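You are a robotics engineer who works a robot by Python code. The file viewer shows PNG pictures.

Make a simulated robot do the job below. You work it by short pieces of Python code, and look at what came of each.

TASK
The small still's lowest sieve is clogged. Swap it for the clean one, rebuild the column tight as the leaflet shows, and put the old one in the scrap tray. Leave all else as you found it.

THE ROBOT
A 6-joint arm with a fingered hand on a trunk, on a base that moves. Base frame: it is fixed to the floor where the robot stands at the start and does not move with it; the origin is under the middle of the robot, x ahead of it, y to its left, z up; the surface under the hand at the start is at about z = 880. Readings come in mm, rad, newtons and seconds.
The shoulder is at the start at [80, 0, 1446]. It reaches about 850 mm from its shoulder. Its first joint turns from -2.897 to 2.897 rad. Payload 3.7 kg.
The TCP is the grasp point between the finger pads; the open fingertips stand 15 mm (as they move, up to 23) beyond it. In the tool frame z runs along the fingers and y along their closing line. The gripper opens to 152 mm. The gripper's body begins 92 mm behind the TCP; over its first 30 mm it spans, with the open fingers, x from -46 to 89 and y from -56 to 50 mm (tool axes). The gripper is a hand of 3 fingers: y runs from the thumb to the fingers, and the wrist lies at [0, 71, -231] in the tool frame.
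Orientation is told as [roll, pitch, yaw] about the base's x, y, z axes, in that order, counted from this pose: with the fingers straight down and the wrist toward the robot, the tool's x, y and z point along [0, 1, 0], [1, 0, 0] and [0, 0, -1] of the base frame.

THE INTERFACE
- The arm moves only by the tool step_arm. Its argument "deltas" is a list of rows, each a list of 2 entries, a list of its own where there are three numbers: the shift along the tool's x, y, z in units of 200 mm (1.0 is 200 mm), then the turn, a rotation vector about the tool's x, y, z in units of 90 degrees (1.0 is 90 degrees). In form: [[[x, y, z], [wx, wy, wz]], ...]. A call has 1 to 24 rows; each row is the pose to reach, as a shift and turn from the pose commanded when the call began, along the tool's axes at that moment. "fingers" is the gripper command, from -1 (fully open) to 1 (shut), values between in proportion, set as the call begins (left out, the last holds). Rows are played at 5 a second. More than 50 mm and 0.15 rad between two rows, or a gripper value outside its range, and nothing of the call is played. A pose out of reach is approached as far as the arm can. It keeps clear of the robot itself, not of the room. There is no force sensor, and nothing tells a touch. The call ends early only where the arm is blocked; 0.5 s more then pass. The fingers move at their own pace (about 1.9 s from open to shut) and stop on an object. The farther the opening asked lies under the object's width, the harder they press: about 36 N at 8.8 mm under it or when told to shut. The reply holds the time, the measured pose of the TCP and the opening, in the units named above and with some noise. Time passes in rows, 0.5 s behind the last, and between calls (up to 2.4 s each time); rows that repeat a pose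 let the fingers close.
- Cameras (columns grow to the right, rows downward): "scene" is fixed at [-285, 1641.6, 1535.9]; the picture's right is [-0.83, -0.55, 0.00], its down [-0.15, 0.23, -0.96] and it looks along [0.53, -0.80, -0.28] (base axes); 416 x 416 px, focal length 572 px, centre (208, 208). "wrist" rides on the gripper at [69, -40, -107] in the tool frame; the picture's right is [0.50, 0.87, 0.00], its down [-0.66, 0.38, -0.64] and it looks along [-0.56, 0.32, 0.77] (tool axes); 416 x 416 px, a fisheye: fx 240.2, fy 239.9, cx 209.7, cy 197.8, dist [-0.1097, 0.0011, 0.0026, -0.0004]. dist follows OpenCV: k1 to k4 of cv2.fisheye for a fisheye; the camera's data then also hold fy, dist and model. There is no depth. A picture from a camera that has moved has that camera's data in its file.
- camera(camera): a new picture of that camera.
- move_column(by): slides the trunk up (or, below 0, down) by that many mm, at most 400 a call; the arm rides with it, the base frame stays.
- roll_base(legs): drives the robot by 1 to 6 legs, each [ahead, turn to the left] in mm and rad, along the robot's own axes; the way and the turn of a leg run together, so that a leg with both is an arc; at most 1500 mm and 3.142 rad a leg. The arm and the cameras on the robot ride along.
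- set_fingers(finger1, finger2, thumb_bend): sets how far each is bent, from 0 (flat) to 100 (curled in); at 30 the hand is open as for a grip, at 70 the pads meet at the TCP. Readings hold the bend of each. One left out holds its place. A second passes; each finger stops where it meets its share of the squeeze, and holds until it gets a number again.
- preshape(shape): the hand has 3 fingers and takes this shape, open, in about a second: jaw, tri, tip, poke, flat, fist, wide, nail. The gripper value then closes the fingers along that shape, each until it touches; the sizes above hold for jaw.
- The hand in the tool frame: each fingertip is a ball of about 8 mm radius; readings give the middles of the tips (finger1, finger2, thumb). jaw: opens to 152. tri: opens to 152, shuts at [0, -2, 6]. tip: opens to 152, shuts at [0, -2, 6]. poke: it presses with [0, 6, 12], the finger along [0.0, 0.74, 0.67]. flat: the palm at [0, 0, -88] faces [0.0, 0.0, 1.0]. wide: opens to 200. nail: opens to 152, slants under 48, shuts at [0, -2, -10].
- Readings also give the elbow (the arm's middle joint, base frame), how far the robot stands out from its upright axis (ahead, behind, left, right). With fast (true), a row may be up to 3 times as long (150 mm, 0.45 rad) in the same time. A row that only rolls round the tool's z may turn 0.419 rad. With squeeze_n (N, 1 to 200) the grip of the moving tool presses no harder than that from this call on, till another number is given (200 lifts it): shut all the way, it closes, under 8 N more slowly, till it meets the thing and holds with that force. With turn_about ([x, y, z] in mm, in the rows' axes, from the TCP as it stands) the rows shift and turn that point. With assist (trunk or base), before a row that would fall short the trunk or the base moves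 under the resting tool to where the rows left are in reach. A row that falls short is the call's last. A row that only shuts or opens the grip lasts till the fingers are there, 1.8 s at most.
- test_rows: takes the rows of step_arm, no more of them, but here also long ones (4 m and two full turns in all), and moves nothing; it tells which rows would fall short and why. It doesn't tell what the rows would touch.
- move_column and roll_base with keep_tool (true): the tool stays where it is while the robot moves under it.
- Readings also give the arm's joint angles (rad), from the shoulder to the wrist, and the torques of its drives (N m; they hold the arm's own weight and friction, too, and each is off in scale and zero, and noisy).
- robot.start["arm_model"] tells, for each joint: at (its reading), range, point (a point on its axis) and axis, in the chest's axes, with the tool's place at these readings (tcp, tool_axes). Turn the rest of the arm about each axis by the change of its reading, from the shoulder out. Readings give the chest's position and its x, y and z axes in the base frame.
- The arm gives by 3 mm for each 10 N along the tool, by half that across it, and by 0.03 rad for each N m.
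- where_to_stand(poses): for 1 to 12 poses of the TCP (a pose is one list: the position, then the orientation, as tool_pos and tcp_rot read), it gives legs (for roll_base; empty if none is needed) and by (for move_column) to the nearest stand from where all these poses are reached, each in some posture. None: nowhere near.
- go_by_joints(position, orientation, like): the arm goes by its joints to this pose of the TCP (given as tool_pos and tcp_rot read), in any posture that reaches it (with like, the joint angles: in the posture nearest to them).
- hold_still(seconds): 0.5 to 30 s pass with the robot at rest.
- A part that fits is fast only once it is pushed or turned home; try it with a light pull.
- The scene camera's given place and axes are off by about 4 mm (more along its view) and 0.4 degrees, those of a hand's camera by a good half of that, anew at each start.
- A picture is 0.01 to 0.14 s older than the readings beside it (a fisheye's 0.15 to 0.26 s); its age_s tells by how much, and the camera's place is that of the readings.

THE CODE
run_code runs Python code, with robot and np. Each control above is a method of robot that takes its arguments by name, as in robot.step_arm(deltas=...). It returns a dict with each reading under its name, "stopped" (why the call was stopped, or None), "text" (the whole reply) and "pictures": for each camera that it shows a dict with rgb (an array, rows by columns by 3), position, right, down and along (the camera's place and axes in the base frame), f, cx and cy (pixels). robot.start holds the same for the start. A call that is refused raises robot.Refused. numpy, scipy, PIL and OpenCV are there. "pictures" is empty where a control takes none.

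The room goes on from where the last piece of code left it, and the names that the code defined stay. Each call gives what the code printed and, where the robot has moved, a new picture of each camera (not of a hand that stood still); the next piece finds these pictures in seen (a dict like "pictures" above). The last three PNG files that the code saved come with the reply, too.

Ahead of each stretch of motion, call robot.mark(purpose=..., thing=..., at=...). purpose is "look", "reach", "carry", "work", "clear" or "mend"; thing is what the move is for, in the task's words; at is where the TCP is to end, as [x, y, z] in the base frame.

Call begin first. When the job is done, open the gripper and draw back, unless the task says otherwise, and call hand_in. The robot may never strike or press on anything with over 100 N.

Request:
begin()

```text
The code runs in /workdir/runs/start0.
t: 0.0
tool_pos: [537.9, 8.7, 922.7]
tcp_rot: [0.0, 0.0, -0.001]
finger_gap: 151.8
shape: jaw
bend: [30.0, 30.0, 30.0]
fingertips: [[73.0, 42.6, 5.2], [-72.9, 41.9, 5.9], [0.2, -83.4, 6.3]]
joint angles: [-0.017, 0.876, 0.0, 0.435, 0.012, -2.011, 0.017]
joint torques: [0.64, 14.72, 0.33, 0.87, -0.04, -0.71, -0.01]
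elbow: [365.1, 5.1, 1253.2]
trunk travel left (down, up): [-806.0, 34.0]
robot x, y, heading: [0.0, -1.5, 0.006]
stands out: [660.0, 268.0, 304.0, 304.0]
chest position: [0.2, -0.1, 1446.3]
chest axes: [[1.0, 0.0, 0.0], [0.0, 1.0, 0.0], [0.0, 0.0, 1.0]]
at 0 s; pictures: scene, wrist
```

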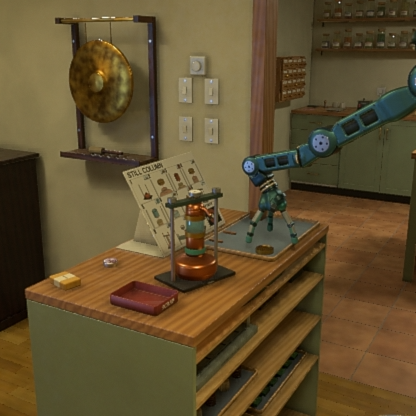

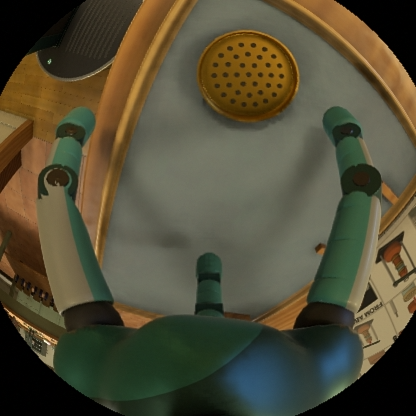

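```python
from PIL import Image
import cv2, json
print(robot.start.keys())
for k,v in robot.start.items():
    if k not in('pictures',): print(k, v)
P=robot.start['pictures']
for c in P:
    print(c,{k:v for k,v in P[c].items() if k!='rgb'})
def up(img,box,s,name):
    x0,y0,x1,y1=box
    im=cv2.resize(img[y0:y1,x0:x1],None,fx=s,fy=s,interpolation=cv2.INTER_CUBIC)
    Image.fromarray(im).save(name)
up(P['scene']['rgb'],(100,140,340,330),4,'a.png')
up(P['scene']['rgb'],(110,145,240,300),7,'b.png')
up(P['wrist']['rgb'],(0,0,416,416),2.4,'c.png')
```

```text
dict_keys(['stopped', 'text', 't', 'tool_pos', 'tcp_rot', 'finger_gap', 'shape', 'bend', 'fingertips', 'joint angles', 'joint torques', 'elbow', 'trunk travel left (down, up)', 'robot x, y, heading', 'stands out', 'chest position', 'chest axes', 'pictures', 'arm_model'])
stopped None
text t: 0.0
tool_pos: [537.9, 8.7, 922.7]
tcp_rot: [0.0, 0.0, -0.001]
finger_gap: 151.8
shape: jaw
bend: [30.0, 30.0, 30.0]
fingertips: [[73.0, 42.6, 5.2], [-72.9, 41.9, 5.9], [0.2, -83.4, 6.3]]
joint angles: [-0.017, 0.876, 0.0, 0.435, 0.012, -2.011, 0.017]
joint torques: [0.64, 14.72, 0.33, 0.87, -0.04, -0.71, -0.01]
elbow: [365.1, 5.1, 1253.2]
trunk travel left (down, up): [-806.0, 34.0]
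robot x, y, heading: [0.0, -1.5, 0.006]
stands out: [660.0, 268.0, 304.0, 304.0]
chest position: [0.2, -0.1, 1446.3]
chest axes: [[1.0, 0.0, 0.0], [0.0, 1.0, 0.0], [0.0, 0.0, 1.0]]
t 0.0
tool_pos [537.9, 8.7, 922.7]
tcp_rot [0.0, 0.0, -0.001]
finger_gap 151.8
shape jaw
bend [30.0, 30.0, 30.0]
fingertips [[73.0, 42.6, 5.2], [-72.9, 41.9, 5.9], [0.2, -83.4, 6.3]]
joint angles [-0.017, 0.876, 0.0, 0.435, 0.012, -2.011, 0.017]
joint torques [0.64, 14.72, 0.33, 0.87, -0.04, -0.71, -0.01]
elbow [365.1, 5.1, 1253.2]
trunk travel left (down, up) [-806.0, 34.0]
robot x, y, heading [0.0, -1.5, 0.006]
stands out [660.0, 268.0, 304.0, 304.0]
chest position [0.2, -0.1, 1446.3]
chest axes [[1.0, 0.0, 0.0], [0.0, 1.0, 0.0], [0.0, 0.0, 1.0]]
arm_model {'at': [-0.01658, 0.87703, 0.0, 0.43494, 0.01187, -2.0101, 0.0178], 'range': [[-2.86234, 2.86234], [-1.15192, 2.16421], [0.0, 0.0], [0.03491, 2.56563], [-2.86234, 2.86234], [-2.00713, 0.95993], [-3.00197, 3.00197]], 'point': [[79.9, 0.0, 98.3], [79.9, 0.0, 0.1], [158.6, 1.3, -65.4], [364.7, 4.7, -191.2], [436.7, 5.9, -246.5], [608.7, 8.8, -292.1], [563.7, 8.8, -345.7]], 'axis': [[0.0, 0.0, -1.0], [0.0166, -0.9999, 0.0], [0.0, 0.0, 0.0], [0.0166, -0.9999, 0.0], [0.9666, 0.0161, -0.2558], [0.0136, -0.9998, -0.0115], [-0.6427, 0.0, -0.7661]], 'slides': [False, False, False, False, False, False, False], 'tcp': [538.0, 8.8, -522.6], 'tool_axes': [[0.0, 1.0, 0.0001], [1.0, 0.0, 0.0001], [0.0001, 0.0001, -1.0]]}
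scene {'position': array([-285. , 1641.6, 1535.9]), 'right': array([-0.8348, -0.5505,  0.    ]), 'down': array([-0.1525,  0.2313, -0.9609]), 'along': array([ 0.529 , -0.8021, -0.2771]), 'f': 571.5, 'cx': 208.0, 'cy': 208.0, 'age_s': 0.137}
wrist {'position': array([ 498.1,   78.7, 1028.7]), 'right': array([8.667e-01, 4.987e-01, 2.000e-04]), 'down': array([ 0.3814, -0.6631,  0.644 ]), 'along': array([ 0.3214, -0.5581, -0.765 ]), 'f': 240.2, 'cx': 209.7, 'cy': 197.8, 'fy': 239.9, 'dist': array([-0.1097,  0.0011,  0.0026, -0.0004]), 'model': 'fisheye', 'age_s': 0.178}
at 0 s; pictures: a.png, b.png, c.png
```

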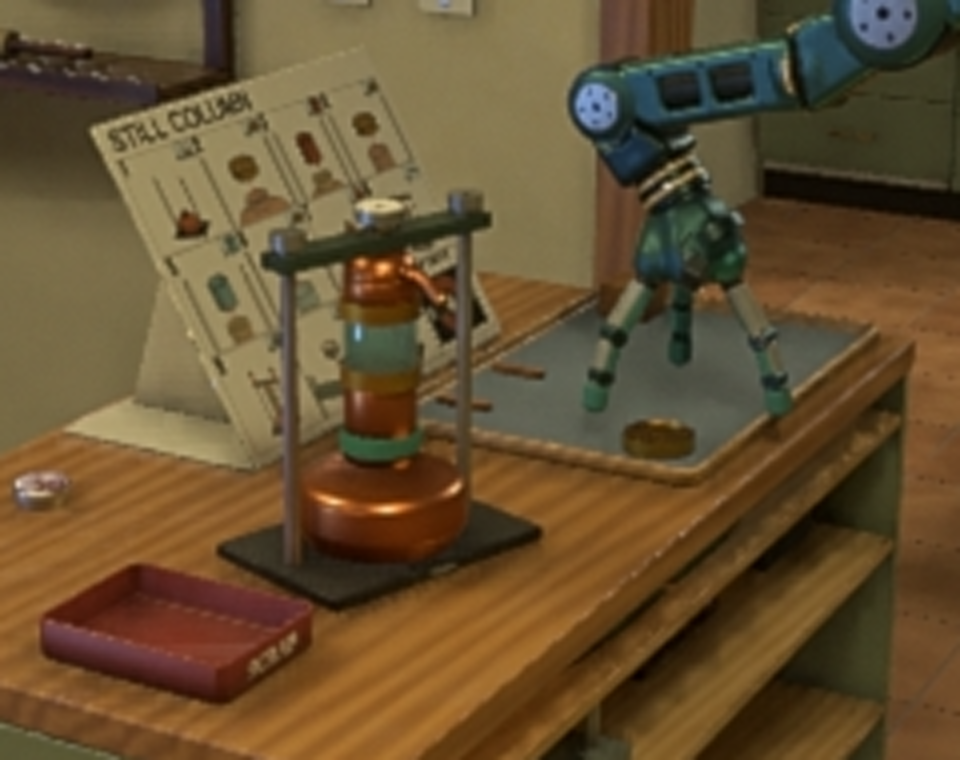

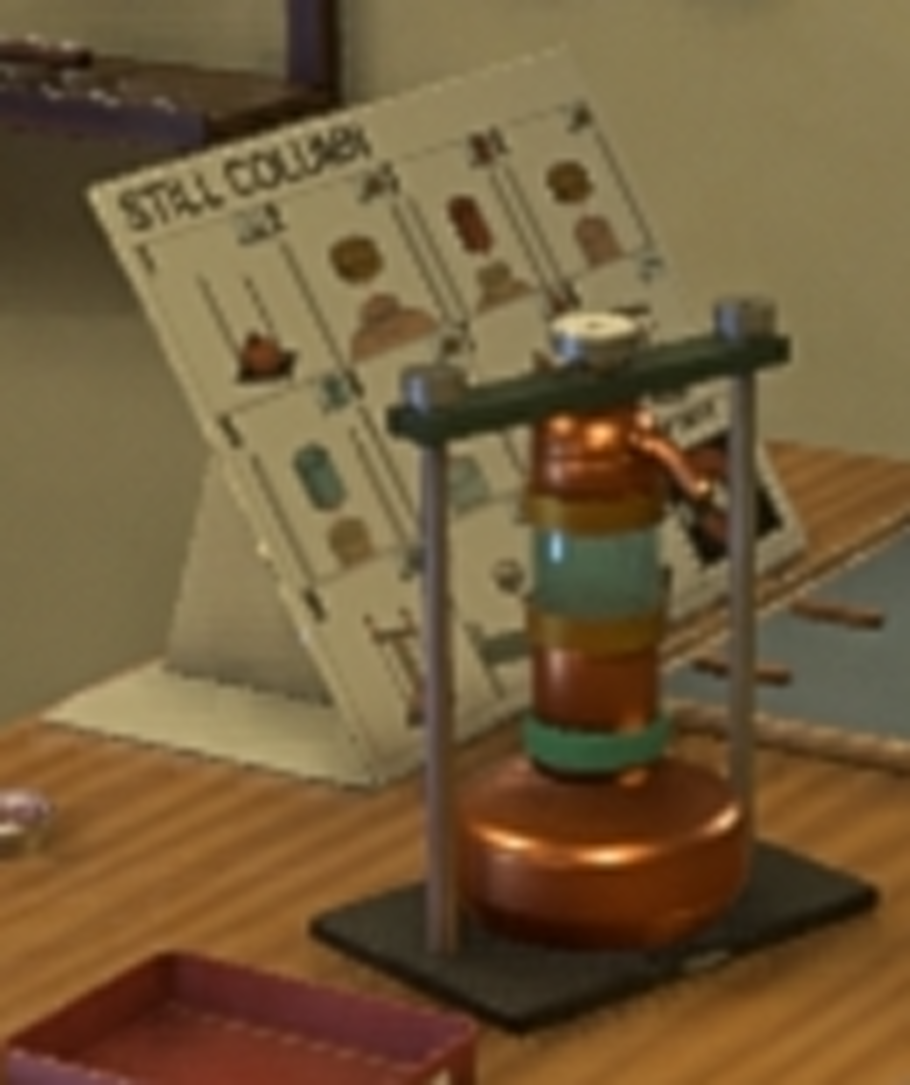

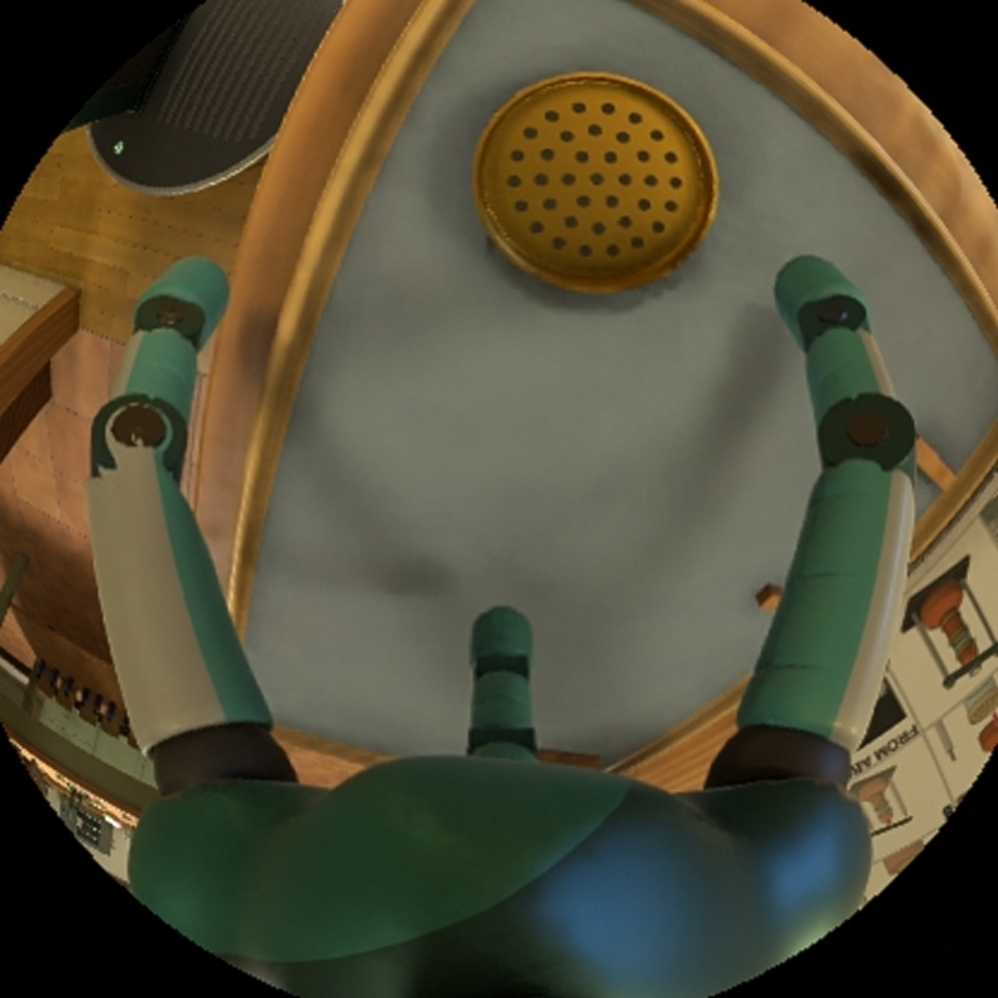

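```python
def grab(cam,n=1):
    ims=[];
    for i in range(n):
        r=robot.camera(camera=cam); p=r['pictures'][cam]; ims.append(p['rgb'].astype(float))
    p=dict(p); p['rgb']=np.clip(np.mean(ims,0)+.5,0,255).astype(np.uint8); p['f64']=np.mean(ims,0); p['t']=r.get('t')
    return p
def ray(p,u,v):
    if p.get('model')=='fisheye':
        x=(u-p['cx'])/p['f']; y=(v-p['cy'])/p['fy']; rd=np.hypot(x,y); k=p['dist']; th=rd
        for i in range(30):
            fv=th*(1+k[0]*th**2+k[1]*th**4+k[2]*th**6+k[3]*th**8)-rd
            d=1+3*k[0]*th**2+5*k[1]*th**4+7*k[2]*th**6+9*k[3]*th**8
            th-=fv/d
        s=np.sin(th)/max(rd,1e-9); c=np.array([x*s,y*s,np.cos(th)])
    else:
        c=np.array([(u-p['cx'])/p['f'],(v-p['cy'])/p['f'],1.]); c/=np.linalg.norm(c)
    return c[0]*np.array(p['right'])+c[1]*np.array(p['down'])+c[2]*np.array(p['along'])
def proj(p,X):
    X=np.asarray(X,float); d=X-np.array(p['position'])
    x=d@np.array(p['right']); y=d@np.array(p['down']); z=d@np.array(p['along'])
    if p.get('model')=='fisheye':
        r=np.hypot(x,y); th=np.arctan2(r,z); k=p['dist']
        rd=th*(1+k[0]*th**2+k[1]*th**4+k[2]*th**6+k[3]*th**8); s=rd/np.maximum(r,1e-9)
        return np.stack([p['cx']+p['f']*x*s,p['cy']+p['fy']*y*s],-1)
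    return np.stack([p['cx']+p['f']*x/z,p['cy']+p['f']*y/z],-1)
def onz(p,u,v,z):
    d=ray(p,u,v); o=np.array(p['position']); return o+d*(z-o[2])/d[2]
S0=grab('scene',12); print(S0['t'])
W0=grab('wrist',6)
up(S0['rgb'],(110,145,250,300),7,'a.png')
up(S0['rgb'],(200,190,330,280),8,'b.png')
def a2(x,y): return (100+(x+.5)/4-.5,140+(y+.5)/4-.5)
for n,(x,y,z) in dict(base_l=(219,548,888),base_f=(335,600,888),base_r=(541,530,888),rodL=(292,562,888),sieve=(659,432,897),scrapA=(42,620,905),scrapB=(140,566,905),scrapC=(312,605,905),scrapD=(225,668,905),trayc=(695,475,888),trayr=(875,328,888),trayb=(590,298,888),leafL=(250,468,880),leafR=(500,335,880),leafback=(68,432,880),tablecorner=(915,345,880),small=(42,495,885),dow1=(518,372,888),dow2=(465,404,888)).items():
    print(n,onz(S0,*a2(x,y),z).round())
print(onz(W0,248,76,895))
```

```text
None
base_l [687. 449. 888.]
base_f [564. 476. 888.]
base_r [511. 292. 888.]
rodL [628. 440. 888.]
sieve [526.  80. 897.]
scrapA [683. 638. 905.]
scrapB [688. 535. 905.]
scrapC [550. 522. 905.]
scrapD [539. 627. 905.]
trayc [467. 129. 888.]
trayr [ 501. -308.  888.]
trayb [ 775. -246.  888.]
leafL [781. 292. 880.]
leafR [ 799. -116.  880.]
leafback [959. 310. 880.]
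tablecorner [ 459. -303.  880.]
small [870. 437. 885.]
dow1 [715. -11. 888.]
dow2 [708.  87. 888.]
[528.24440601  69.54041044 895.        ]
at 0 s; pictures: a.png, b.png
```

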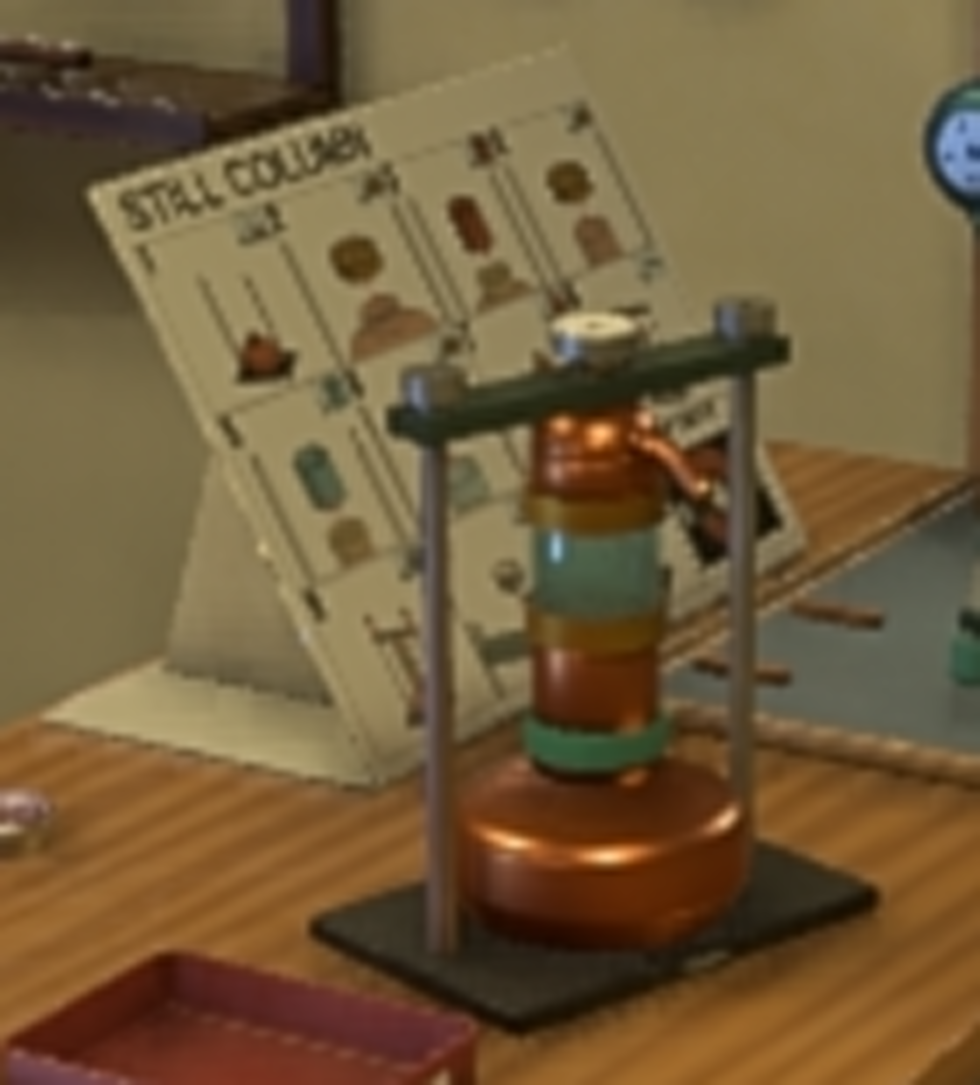

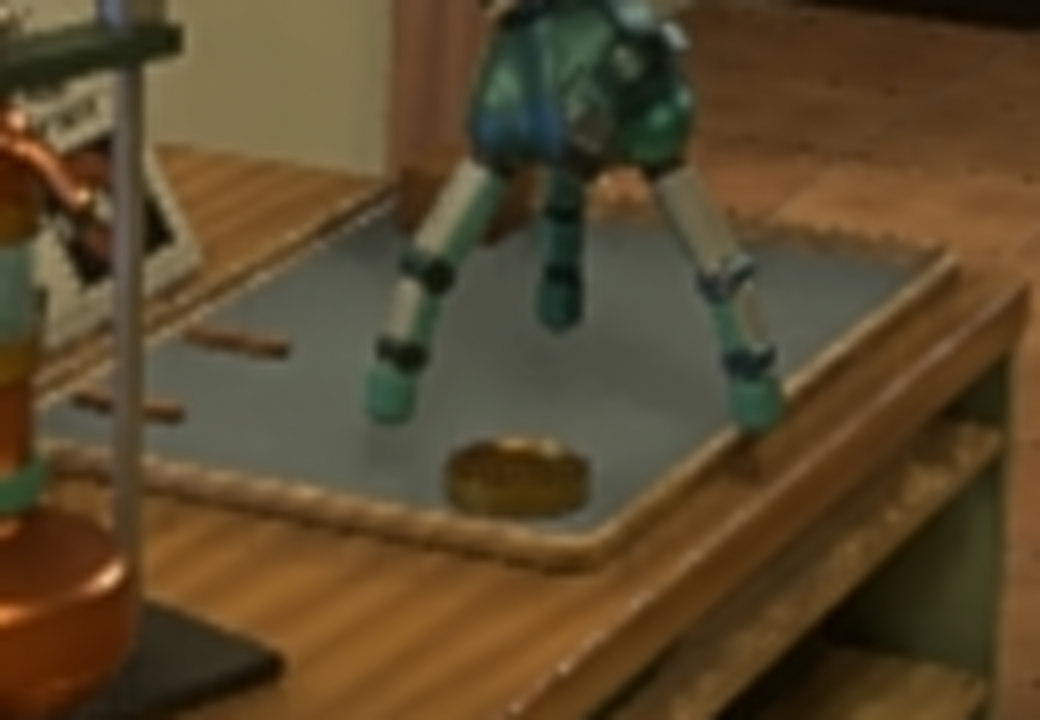

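```python
from scipy.spatial.transform import Rotation as Rot
from scipy.optimize import least_squares
def b2(x,y): return (110+(x+.5)/7-.5,145+(y+.5)/7-.5)
def onvert(p,u,v,xy):
    d=ray(p,u,v); o=np.array(p['position']); t=((np.array(xy)-o[:2])@d[:2])/(d[:2]@d[:2]); return o+t*d
for n,(x,y) in dict(knobtop=(597,323),knobbot=(597,352),bridge=(597,380),headtop=(597,410),s3top=(597,488),s3bot=(597,516),s2top=(597,605),s2bot=(597,638),s1top=(597,720),s1bot=(597,752),boilbot=(603,905)).items():
    print(n,onvert(S0,*b2(x,y),(600,370)).round())
for n,(x,y,z) in dict(nutL=(433,375,1125),nutR=(745,307,1125),brL=(390,412,1105),brR=(790,342,1105),rodL=(443,950,888)).items():
    print(n,onz(S0,*b2(x,y),z).round())
AM=robot.start['arm_model']
R0=np.array([[0,1,0],[1,0,0],[0,0,-1.]]).T
def Rof(rpy): return Rot.from_euler('xyz',rpy).as_matrix()@R0
def rpyof(R): return Rot.from_matrix(R@R0.T).as_euler('xyz')
def fk(q,chest=(0,0,1446.3),head=0.,full=False):
    R=np.eye(3); t=np.zeros(3); pts=[]
    for i in range(7):
        a=np.array(AM['axis'][i]); p=np.array(AM['point'][i]); pts.append(R@p+t)
        if np.linalg.norm(a)<.5: continue
        Ri=Rot.from_rotvec(a/np.linalg.norm(a)*(q[i]-AM['at'][i])).as_matrix()
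        t=R@(p-Ri@p)+t; R=R@Ri
    H=Rot.from_euler('z',head).as_matrix()
    pos=H@(R@np.array(AM['tcp'])+t)+np.array(chest); Rt=H@R@np.array(AM['tool_axes']).T
    if full: return pos,Rt,np.array(pts)@H.T+np.array(chest)
    return pos,Rt
LO=np.array([r[0] for r in AM['range']]); HI=np.array([r[1] for r in AM['range']]); IDX=[0,1,3,4,5,6]
def ik(pos,R,q0,chest=(0,0,1446.3),head=0.):
    def f(x):
        q=np.zeros(7); q[IDX]=x; p,Rr=fk(q,chest,head)
        return np.r_[p-pos,200*Rot.from_matrix(Rr@R.T).as_rotvec()]
    x0=np.clip(np.array(q0)[IDX],LO[IDX]+1e-3,HI[IDX]-1e-3)
    s=least_squares(f,x0,bounds=(LO[IDX],HI[IDX]),max_nfev=60)
    q=np.zeros(7); q[IDX]=s.x; return q,np.linalg.norm(s.fun)
q0=robot.start['joint angles']
print(fk(q0))
np.set_printoptions(suppress=True,precision=3,linewidth=160)
for P_ in [(600,370,1140),(600,370,980),(600,0,900)]:
  q=q0
  for yaw in range(0,181,30):
    q,e=ik(np.array(P_),Rof([0,0,np.radians(yaw)]),q); print(P_,yaw,q.round(2),round(e,1))
  q=q0
  for yaw in range(-30,-181,-30):
    q,e=ik(np.array(P_),Rof([0,0,np.radians(yaw)]),q); print(P_,yaw,q.round(2),round(e,1))
```

```text
knobtop [ 598.  369. 1140.]
knobbot [ 598.  369. 1128.]
bridge [ 599.  369. 1116.]
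headtop [ 599.  369. 1103.]
s3top [ 599.  369. 1071.]
s3bot [ 599.  369. 1059.]
s2top [ 599.  369. 1021.]
s2bot [ 599.  369. 1007.]
s1top [599. 370. 971.]
s1bot [599. 370. 957.]
boilbot [598. 368. 889.]
nutL [ 638.  426. 1125.]
nutR [ 594.  266. 1125.]
brL [ 663.  422. 1105.]
brR [ 588.  240. 1105.]
rodL [627. 441. 888.]
(array([537.26973738,   9.08646185, 923.30282507]), array([[-1.00873722e-03,  9.99997926e-01, -1.77231701e-03],
       [ 9.99999242e-01,  1.01000835e-03,  7.10822505e-04],
       [ 7.12611061e-04, -1.77159861e-03, -9.99998187e-01]]))
(600, 370, 1140) 0 [-0.56  1.36  0.    0.24  0.39 -1.95  0.63] 60.2
(600, 370, 1140) 30 [-0.61  1.39  0.    0.19  0.06 -2.01  0.1 ] 67.7
(600, 370, 1140) 60 [-0.66  1.37  0.    0.24 -0.28 -2.   -0.45] 64.1
(600, 370, 1140) 90 [-0.7   1.36  0.    0.24 -0.55 -1.83 -0.94] 50.3
(600, 370, 1140) 120 [-0.73  1.35  0.    0.24 -0.68 -1.61 -1.38] 29.5
(600, 370, 1140) 150 [-0.72  1.34  0.    0.24 -0.67 -1.35 -1.82] 6.3
(600, 370, 1140) 180 [-0.69  1.43  0.    0.03 -0.51 -1.   -2.28] 11.3
(600, 370, 1140) -30 [-0.52  1.35  0.    0.24  0.61 -1.76  1.1 ] 43.4
(600, 370, 1140) -60 [-0.51  1.35  0.    0.24  0.7  -1.51  1.53] 21.1
(600, 370, 1140) -90 [-0.52  1.42  0.    0.06  0.65 -1.17  1.93] 0.0
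(600, 370, 1140) -120 [-0.57  1.43  0.    0.03  0.39 -0.93  2.51] 16.2
(600, 370, 1140) -150 [-0.57  1.43  0.    0.03  0.15 -0.84  3.  ] 39.4
(600, 370, 1140) -180 [-0.47  1.39  0.    0.03  0.34 -0.77  3.  ] 126.7
(600, 370, 980) 0 [-0.56  1.12  0.    0.24  0.36 -1.64  0.53] 83.8
(600, 370, 980) 30 [-0.61  1.12  0.    0.24  0.06 -1.72  0.08] 90.6
(600, 370, 980) 60 [-0.66  1.12  0.    0.24 -0.25 -1.68 -0.37] 87.4
(600, 370, 980) 90 [-0.7   1.11  0.    0.24 -0.51 -1.54 -0.8 ] 74.8
(600, 370, 980) 120 [-0.72  1.09  0.    0.24 -0.69 -1.32 -1.19] 55.6
(600, 370, 980) 150 [-0.72  1.08  0.    0.24 -0.74 -1.05 -1.6 ] 33.8
(600, 370, 980) 180 [-0.69  1.07  0.    0.24 -0.6  -0.78 -2.13] 15.0
(600, 370, 980) -30 [-0.53  1.1   0.    0.24  0.59 -1.47  0.94] 68.5
(600, 370, 980) -60 [-0.52  1.09  0.    0.24  0.72 -1.23  1.33] 47.8
(600, 370, 980) -90 [-0.53  1.08  0.    0.24  0.72 -0.95  1.77] 26.4
(600, 370, 980) -120 [-0.57  1.07  0.    0.24  0.48 -0.69  2.39] 10.2
(600, 370, 980) -150 [-0.58  1.15  0.    0.03  0.17 -0.46  3.  ] 25.4
(600, 370, 980) -180 [-0.49  1.09  0.    0.03  0.47 -0.34  3.  ] 102.9
(600, 0, 900) 0 [ 0.    0.96  0.    0.24 -0.   -1.74  0.  ] 41.0
(600, 0, 900) 30 [-0.06  0.96  0.    0.24 -0.3  -1.69 -0.42] 36.3
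(600, 0, 900) 60 [-0.11  0.94  0.    0.24 -0.54 -1.55 -0.82] 23.1
(600, 0, 900) 90 [-0.13  0.92  0.    0.24 -0.71 -1.33 -1.2 ] 3.7
(600, 0, 900) 120 [-0.13  0.99  0.    0.03 -0.82 -0.97 -1.5 ] 16.0
(600, 0, 900) 150 [-0.09  0.99  0.    0.03 -0.69 -0.66 -2.06] 34.6
(600, 0, 900) 180 [-0.02  0.99  0.    0.03 -0.13 -0.47 -3.  ] 43.2
(600, 0, 900) -30 [ 0.06  0.96  0.    0.24  0.3  -1.69  0.42] 36.4
(600, 0, 900) -60 [ 0.11  0.94  0.    0.24  0.54 -1.55  0.82] 23.1
(600, 0, 900) -90 [ 0.13  0.92  0.    0.24  0.71 -1.33  1.2 ] 3.7
(600, 0, 900) -120 [ 0.13  0.99  0.    0.03  0.82 -0.97  1.5 ] 16.0
(600, 0, 900) -150 [ 0.09  0.99  0.    0.03  0.69 -0.66  2.06] 34.6
(600, 0, 900) -180 [ 0.02  0.99  0.    0.03  0.13 -0.47  3.  ] 43.2
at 0 s; pictures: none, as the robot has not moved
```

```python
np.set_printoptions(suppress=True,precision=3,linewidth=160)
px=[b2(372,785),b2(806,548),b2(567,42),b2(86,190)]
def rect(x):
    o=np.array([x[0],x[1],880.]); e=np.array([np.sin(x[2]),-np.cos(x[2]),0]); n=np.array([np.cos(x[2]),np.sin(x[2]),0]); u=n*np.sin(x[3])+np.array([0,0,np.cos(x[3])])
    return np.array([o,o+e*x[4],o+e*x[4]+u*x[5],o+u*x[5]])
s=least_squares(lambda x:(proj(S0,rect(x))-np.array(px)).ravel(),[780,290,0,.5,400,300]); print(s.x,s.cost); LEAF=rect(s.x); print(LEAF)
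for uv in [(195,349),(328,225),(25,291),(245,212),(300,252)]: print(uv,onz(S0,*uv,878))
def ikm(pos,R,chest,head=0.,seeds=None):
    best=None
    for sd in seeds or [[0,.9,0,1.2,0,-1.5,0],[0,.9,0,1.2,.7,-1,1.5],[0,.9,0,1.2,-.7,-1,-1.5]]:
        q,e=ik(pos,R,sd,chest,head)
        if best is None or e<best[1]-.01: best=(q,e)
    return best
for ch in [(0,0,1446),(0,0,1300),(100,0,1446),(100,300,1446),(100,300,1350)]:
  print('chest',ch)
  for P_ in [(600,370,1140),(600,370,965),(600,-100,900),(615,580,920)]:
    out=[]
    for yaw in range(-150,181,30):
        q,e=ikm(np.array(P_),Rof([0,0,np.radians(yaw)]),ch); out.append('%4d'%yaw if e<1 else '   .')
    print(P_,''.join(out))
```

```text
[777.862 292.863   0.061   0.52  418.319 302.376] 0.1264309507992926
[[ 777.862  292.863  880.   ]
 [ 803.424 -124.674  880.   ]
 [ 953.283 -115.5   1142.468]
 [ 927.721  302.038 1142.468]]
(195, 349) [368.028 704.328 878.   ]
(328, 225) [ 466.51  -318.671  878.   ]
(25, 291) [937.412 706.459 878.   ]
(245, 212) [ 813.456 -296.508  878.   ]
(300, 252) [432.478   5.823 878.   ]
chest (0, 0, 1446)
(600, 370, 1140)    .-120 -90   .   .   .   .   .   .   .   . 180
(600, 370, 965)    .   .   .   .   .   .   .   .   .   .   .   .
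(600, -100, 900) -150-120   .   .   .   .   .   .   . 120 150 180
(615, 580, 920)    .   .   .   .   .   .   .   .   .   .   .   .
chest (0, 0, 1300)
(600, 370, 1140)    .-120 -90   .   .   .   .   .   .   .   . 180
(600, 370, 965)    .-120   .   .   .   .   .   .   .   .   . 180
(600, -100, 900) -150-120 -90   .   .   .   .  60  90 120 150 180
(615, 580, 920)    .   .   .   .   .   .   .   .   .   .   .   .
chest (100, 0, 1446)
(600, 370, 1140) -150-120 -90 -60   .   .   .   .   .   . 150 180
(600, 370, 965) -150-120 -90 -60   .   .   .   .   .   . 150 180
(600, -100, 900) -150-120 -90 -60   .   .   .  60  90 120 150 180
(615, 580, 920)    .   .   .   .   .   .   .   .   .   .   .   .
chest (100, 300, 1446)
(600, 370, 1140) -150   .   .   .   .   .   .   .   .   . 150   .
(600, 370, 965) -150-120 -90   .   .   .   .   .  90 120 150 180
(600, -100, 900)    .   .   .   .   .   .   .   .   . 120 150   .
(615, 580, 920)    .-120 -90 -60   .   .   .   .   . 120 150 180
chest (100, 300, 1350)
(600, 370, 1140)    .   .   .   .   .   .   .   .   .   .   .   .
(600, 370, 965) -150-120   .   .   .   .   .   .   . 120 150 180
(600, -100, 900) -150   .   .   .   .   .   .  60  90 120 150 180
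(615, 580, 920)    .-120 -90 -60 -30   .   .   .  90 120 150 180
at 0 s; pictures: none, as the robot has not moved
```

```python
CAMP=np.array([69,-40,-107.])
Rt0=Rof(robot.start['tcp_rot']); Wp=robot.start['pictures']['wrist']
CAMP=Rt0.T@(np.array(Wp['position'])-np.array(robot.start['tool_pos']))
CAMR=Rt0.T@np.array([Wp['right'],Wp['down'],Wp['along']]).T
print(CAMP,CAMR)
def vcam(pos,R):
    p=dict(Wp); p['position']=pos+R@CAMP; M=R@CAMR; p['right'],p['down'],p['along']=M.T; return p
def Rtilt(yaw,tilt,az=0):
    # yaw about vertical, then tip the fingers toward azimuth az by tilt (deg)
    a=np.radians(az); ax=np.array([np.sin(a),-np.cos(a),0])
    return Rot.from_rotvec(ax*np.radians(tilt)).as_matrix()@Rof([0,0,np.radians(yaw)])
ims=[]
for yaw,tilt,cam in [(60,38,(600,90,1170)),(60,45,(590,90,1150)),(75,40,(600,130,1170)),(60,30,(640,90,1200))]:
    R=Rtilt(yaw,tilt); pos=np.array(cam)-R@CAMP
    q,e=ikm(pos,R,(0,0,1446.3)); print(pos,q,e)
    im=W0['rgb'].copy(); v=vcam(pos,R)
    for i in range(4):
        pts=proj(v,np.linspace(LEAF[i],LEAF[(i+1)%4],20)); cv2.polylines(im,[pts.round().astype(np.int32)],False,(255,0,0),1)
    pts=proj(v,np.linspace([600,370,880],[600,370,1140],20)); cv2.polylines(im,[pts.round().astype(np.int32)],False,(255,255,0),2)
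    ims.append(im)
Image.fromarray(np.vstack([np.hstack(ims[:2]),np.hstack(ims[2:])])).save('a.png')
```

```text
[  69.96  -39.87 -106.  ] [[ 0.5   -0.663 -0.558]
 [ 0.866  0.382  0.322]
 [-0.    -0.644  0.765]]
[ 728.713   89.548 1136.045] [-0.275  0.955  0.     0.985 -0.659 -1.807 -0.772] 3.080170005533081e-13
[ 721.891   89.548 1131.985] [-0.291  0.824  0.     1.186 -0.69  -1.771 -0.741] 2.6036746277316537e-13
[ 727.807  150.404 1138.87 ] [-0.403  0.955  0.     0.936 -0.804 -1.702 -0.851] 2.596336808999357e-13
[ 762.734   89.548 1148.462] [-0.245  1.333  0.     0.236 -0.599 -1.566 -0.642] 10.084235014850492
at 0 s; pictures: a.png
```

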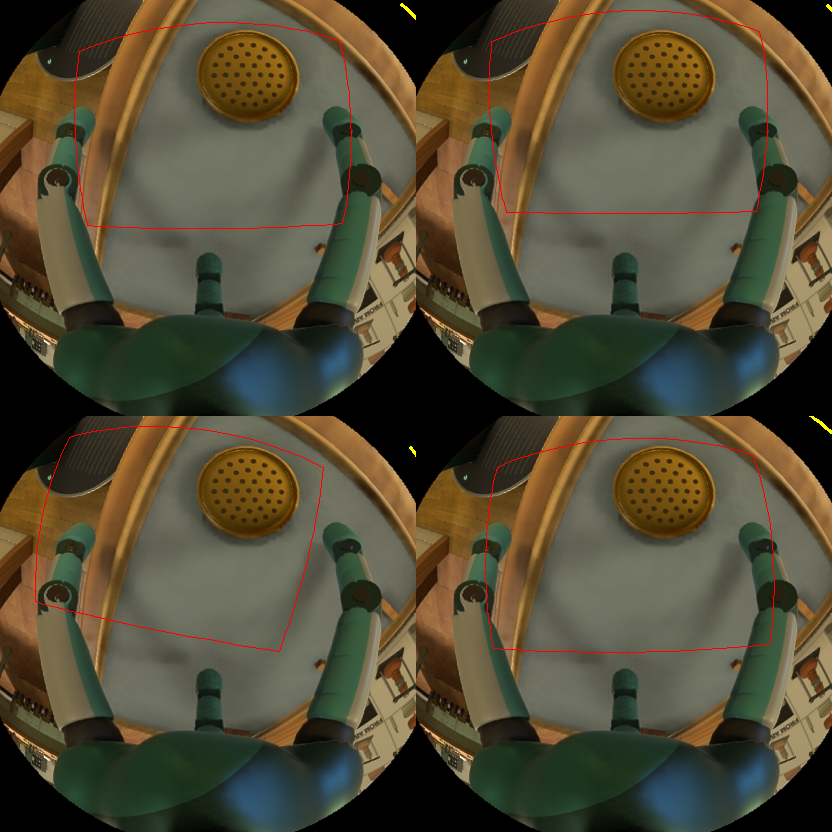

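```python
from scipy.spatial.transform import Slerp
class St: pass
st=St(); st.r=robot.start; st.pos=np.array(robot.start['tool_pos'],float); st.R=Rof(robot.start['tcp_rot'])
def sync(r=None):
    r=r or st.r; st.pos=np.array(r['tool_pos'],float); st.R=Rof(r['tcp_rot'])
def dense(wps,blend=30):
    # wps: list of (pos,R); polyline with rounded corners, densely sampled
    Ps=[st.pos]+[np.array(w[0],float) for w in wps]; Rs=[st.R]
    for w in wps: Rs.append(Rs[-1] if w[1] is None else w[1])
    L=[max(np.linalg.norm(Ps[i+1]-Ps[i]),330*Rot.from_matrix(Rs[i+1]@Rs[i].T).magnitude(),1e-3) for i in range(len(wps))]
    cum=np.r_[0,np.cumsum(L)]; sl=Slerp(cum,Rot.from_matrix(np.array(Rs))); Ps=np.array(Ps)
    s=np.linspace(0,cum[-1],max(int(cum[-1]),10))
    def lin(s): return np.stack([np.interp(s,cum,Ps[:,k]) for k in range(3)],-1)
    P_=lin(s); Q=sl(np.clip(s,0,cum[-1]))
    for i in range(1,len(wps)):
        b=min(blend,L[i-1]*.45,L[i]*.45); m=np.abs(s-cum[i])<b
        if m.any():
            t=((s[m]-cum[i]+b)/(2*b))[:,None]; A=lin(np.array([cum[i]-b]))[0]; C=lin(np.array([cum[i]+b]))[0]
            P_[m]=(1-t)**2*A+2*t*(1-t)*Ps[i]+t**2*C
    return s,P_,Q
def plan(wps,v=40,blend=30,ease=True,endv=None):
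    s,P_,Q=dense(wps,blend); Ltot=s[-1]
    a=v/2.5 if ease else 1e6
    ss=np.linspace(0,Ltot,400); vv=np.minimum(v,np.minimum(np.sqrt(2*a*ss+ (v*.15)**2),np.sqrt(2*a*(Ltot-ss)+(v*.15)**2)))
    if endv is not None:
        d,ve=endv; vv=np.minimum(vv,np.sqrt(ve**2+2*a*np.maximum(Ltot-ss-d,0)))
    T=np.r_[0,np.cumsum(np.diff(ss)/(0.5*(vv[1:]+vv[:-1])))]; n=max(1,int(np.ceil(T[-1])))
    sk=np.interp(np.arange(1,n+1)/n*T[-1],T,ss); sl=Slerp(s,Q)
    return [(np.array([np.interp(x,s,P_[:,k]) for k in range(3)]),sl(min(x,s[-1])).as_matrix()) for x in sk]
def rows_of(poses):
    return [[(st.R.T@(p-st.pos)/200).tolist(),(Rot.from_matrix(st.R.T@R).as_rotvec()/(np.pi/2)).tolist()] for p,R in poses]
def show(r):
    print('t',r['t'],'pos',r['tool_pos'],'rot',np.degrees(r['tcp_rot']).round(1),'gap',r['finger_gap'],'bend',r['bend'],'stopped',r['stopped'])
    print('   q',r['joint angles'],'err',(np.array(r['tool_pos'])-st.pos).round(1),np.degrees(Rot.from_matrix(Rof(r['tcp_rot'])@st.R.T).as_rotvec()).round(2),'chest',r['chest position'])
def play(poses,quiet=False,**kw):
    i=0
    while i<len(poses):
        ch=poses[i:i+24]
        # keep the turn of one call under 170 deg
        tot=0;Rp=st.R
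        for j,(p,R) in enumerate(ch):
            tot+=Rot.from_matrix(R@Rp.T).magnitude(); Rp=R
            if tot>2.95: ch=ch[:j]; break
        r=robot.step_arm(deltas=rows_of(ch),**kw); st.r=r; st.pos,st.R=ch[-1][0].copy(),ch[-1][1].copy(); i+=len(ch)
        if r['stopped']:
            print('STOPPED',r['text']); sync(); return r
    if not quiet: show(r)
    return r
def go(wps,v=40,blend=30,endv=None,**kw): return play(plan(wps,v,blend,endv=endv),**kw)
def chk(poses,q=None,chest=None,head=None,verbose=False):
    q=np.array(st.r['joint angles'] if q is None else q); chest=st.r['chest position'] if chest is None else chest
    if head is None: ax=st.r['chest axes'][0]; head=np.arctan2(ax[1],ax[0])
    worst=0;marg=9;dq=0
    for p,R in poses:
        qn,e=ik(p,R,q,chest,head); dq=max(dq,np.abs(qn-q).max()); q=qn; worst=max(worst,e); m=np.minimum(q-LO,HI-q)[IDX].min(); marg=min(marg,m)
        if verbose: print(p.round(),q.round(2),round(e,1))
    print('worst',round(worst,1),'margin',round(marg,2),'dq',round(dq,2),'end q',q.round(2)); return q
R1=Rtilt(60,40); p1=np.array((630,90,1145))-R1@CAMP; print(p1)
pl=plan([(p1,R1)],v=42); chk(pl,verbose=True)
print(robot.test_rows(deltas=rows_of(pl))['text'])
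```

```text
[ 759.819   89.548 1115.558]
[545.  11. 929.] [-0.03  0.89  0.    0.44 -0.01 -2.01  0.  ] 0.7
[561.  17. 943.] [-0.06  0.9   0.    0.46 -0.07 -2.01 -0.04] 2.0
[583.  25. 962.] [-0.1   0.92  0.    0.51 -0.14 -2.01 -0.09] 3.0
[605.  33. 981.] [-0.13  0.93  0.    0.57 -0.22 -2.01 -0.16] 2.7
[ 627.   41. 1000.] [-0.16  0.92  0.    0.66 -0.3  -2.01 -0.24] 0.6
[ 649.   49. 1019.] [-0.19  0.94  0.    0.69 -0.37 -1.97 -0.31] 0.0
[ 671.   57. 1038.] [-0.21  0.96  0.    0.7  -0.44 -1.92 -0.38] 0.0
[ 693.   65. 1057.] [-0.23  0.98  0.    0.71 -0.5  -1.86 -0.45] 0.0
[ 715.   73. 1076.] [-0.25  1.    0.    0.7  -0.55 -1.79 -0.51] 0.0
[ 736.   81. 1095.] [-0.26  1.03  0.    0.69 -0.6  -1.7  -0.57] 0.0
[ 752.   87. 1109.] [-0.26  1.05  0.    0.68 -0.63 -1.64 -0.61] 0.0
[ 760.   90. 1116.] [-0.26  1.06  0.    0.67 -0.65 -1.6  -0.63] 0.0
worst 3.0 margin 0.0 dq 0.09 end q [-0.26  1.06  0.    0.67 -0.65 -1.6  -0.63]
would fall short: row 3, 4 (row 3: joint 5 at its end (1 is at the shoulder); short by 29.0 mm and 0.122 rad; another posture of the arm reaches the last pose; with assist the robot looks for a place from which the rows are in reach)
fingertips at the last pose, as now bent (base frame): [[731.0, 163.0, 1084.0], [828.0, 90.0, 1165.0], [732.0, 17.0, 1084.0]]
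at 0 s; pictures: scene, wrist
```

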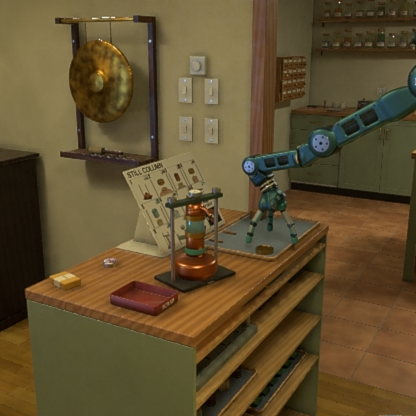

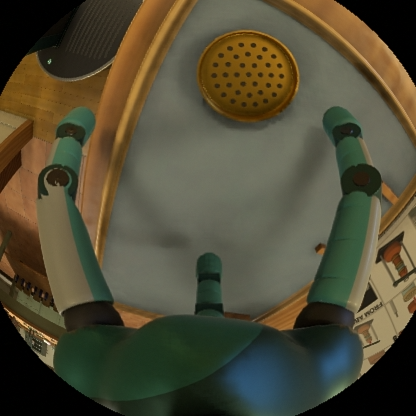

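```python
pl=plan([((605,30,975),Rtilt(15,17)),(p1,R1)],v=42,blend=50); chk(pl)
tr=robot.test_rows(deltas=rows_of(pl))['text']; print(tr)
if 'would fall short' not in tr:
    robot.mark(purpose='look',thing='leaflet',at=p1.tolist())
    play(pl)
    W1=grab('wrist',4)
    def rectify(p,C,w,h,s,name=None):
        # C: BL,BR,TR,TL
        u,v=np.meshgrid((np.arange(int(w*s))+.5)/(w*s),(np.arange(int(h*s))+.5)/(h*s))
        X=C[3]+u[...,None]*(C[2]-C[3])+v[...,None]*(C[0]-C[3]); uv=proj(p,X).astype(np.float32)
        im=cv2.remap(p['rgb'],uv[...,0],uv[...,1],cv2.INTER_CUBIC)
        if name: Image.fromarray(im).save(name)
        return im
    cL=LEAF.mean(0); rectify(W1,cL+(LEAF-cL)*1.08,418,302,3.2,'a.png')
```

```text
worst 9.3 margin 0.0 dq 0.14 end q [-0.26  1.06  0.    0.67 -0.65 -1.6  -0.63]
would fall short: row 2, 3, 4, 5, 6 (row 2: joint 5 at its end (1 is at the shoulder); short by 20.0 mm and 0.087 rad; another posture of the arm reaches the last pose; with assist the robot looks for a place from which the rows are in reach)
fingertips at the last pose, as now bent (base frame): [[731.0, 163.0, 1084.0], [828.0, 90.0, 1165.0], [732.0, 17.0, 1084.0]]
at 0 s; pictures: scene, wrist
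```

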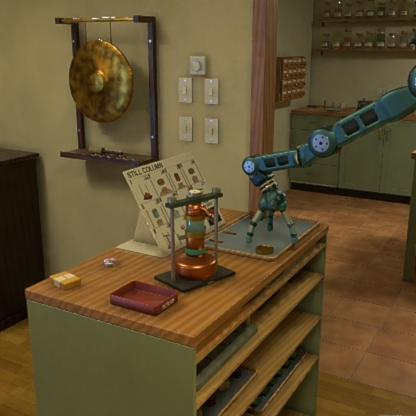

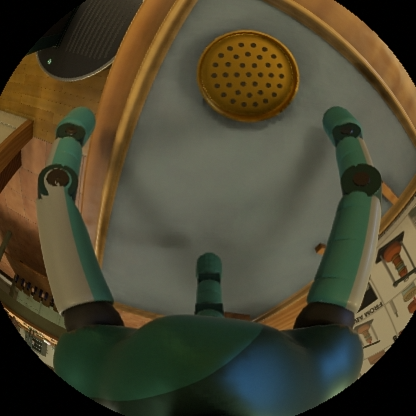

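```python
def chesthead():
    ax=st.r['chest axes'][0]; return np.array(st.r['chest position']),np.arctan2(ax[1],ax[0])
def jwps(pos,R,n=6,qt=None):
    ch,hd=chesthead(); qa,e=ik(st.pos,st.R,st.r['joint angles'],ch,hd)
    qb,e=ik(np.array(pos,float),R,qa if qt is None else qt,ch,hd); assert e<1,e
    return [fk(qa+(qb-qa)*k/n,ch,hd) for k in range(1,n)]+[(np.array(pos,float),R)]
pl=plan(jwps(p1,R1),v=42,blend=50); chk(pl,verbose=True)
tr=robot.test_rows(deltas=rows_of(pl))['text']; print(tr)
def rectify(p,C,w,h,s,name=None):
    u,v=np.meshgrid((np.arange(int(w*s))+.5)/int(w*s),(np.arange(int(h*s))+.5)/int(h*s))
    X=C[3]+u[...,None]*(C[2]-C[3])+v[...,None]*(C[0]-C[3]); uv=proj(p,X).astype(np.float32)
    im=cv2.remap(p['rgb'],uv[...,0],uv[...,1],cv2.INTER_CUBIC)
    if name: Image.fromarray(im).save(name)
    return im
if 'would fall short' not in tr:
    robot.mark(purpose='look',thing='leaflet',at=p1.tolist())
    play(pl)
    W1=grab('wrist',4)
    cL=LEAF.mean(0); rectify(W1,cL+(LEAF-cL)*1.08,418,302,3.2,'a.png')
```

```text
[547.  10. 927.] [-0.03  0.88  0.    0.44 -0.01 -1.99 -0.  ] 0.0
[566.  12. 935.] [-0.04  0.9   0.    0.46 -0.06 -1.97 -0.05] 0.0
[591.  16. 947.] [-0.07  0.91  0.    0.48 -0.12 -1.93 -0.11] 0.0
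[616.  21. 962.] [-0.09  0.93  0.    0.51 -0.19 -1.89 -0.18] 0.0
[640.  28. 978.] [-0.12  0.95  0.    0.53 -0.25 -1.85 -0.24] 0.0
[664.  35. 997.] [-0.14  0.96  0.    0.56 -0.32 -1.81 -0.31] 0.0
[ 685.   44. 1017.] [-0.17  0.98  0.    0.57 -0.38 -1.77 -0.37] 0.0
[ 706.   54. 1039.] [-0.19  1.    0.    0.6  -0.45 -1.73 -0.43] 0.0
[ 725.   65. 1063.] [-0.21  1.02  0.    0.62 -0.51 -1.69 -0.5 ] 0.0
[ 742.   76. 1087.] [-0.24  1.04  0.    0.65 -0.58 -1.65 -0.56] 0.0
[ 754.   85. 1107.] [-0.26  1.05  0.    0.66 -0.62 -1.62 -0.61] 0.0
[ 760.   90. 1116.] [-0.26  1.06  0.    0.67 -0.65 -1.6  -0.63] 0.0
worst 0.0 margin 0.01 dq 0.07 end q [-0.26  1.06  0.    0.67 -0.65 -1.6  -0.63]
every row is in reach
fingertips at the last pose, as now bent (base frame): [[731.0, 163.0, 1084.0], [828.0, 90.0, 1165.0], [732.0, 17.0, 1084.0]]
t 3.0 pos [760.0, 89.8, 1115.3] rot [-35.8 -18.9  66.2] gap 151.8 bend [30.0, 30.0, 30.0] stopped None
   q [-0.264, 1.056, 0.0, 0.674, -0.642, -1.602, -0.637] err [ 0.2  0.3 -0.3] [0.24 0.15 0.17] chest [0.2, -0.1, 1446.3]
at 3 s; pictures: scene, wrist, a.png
```

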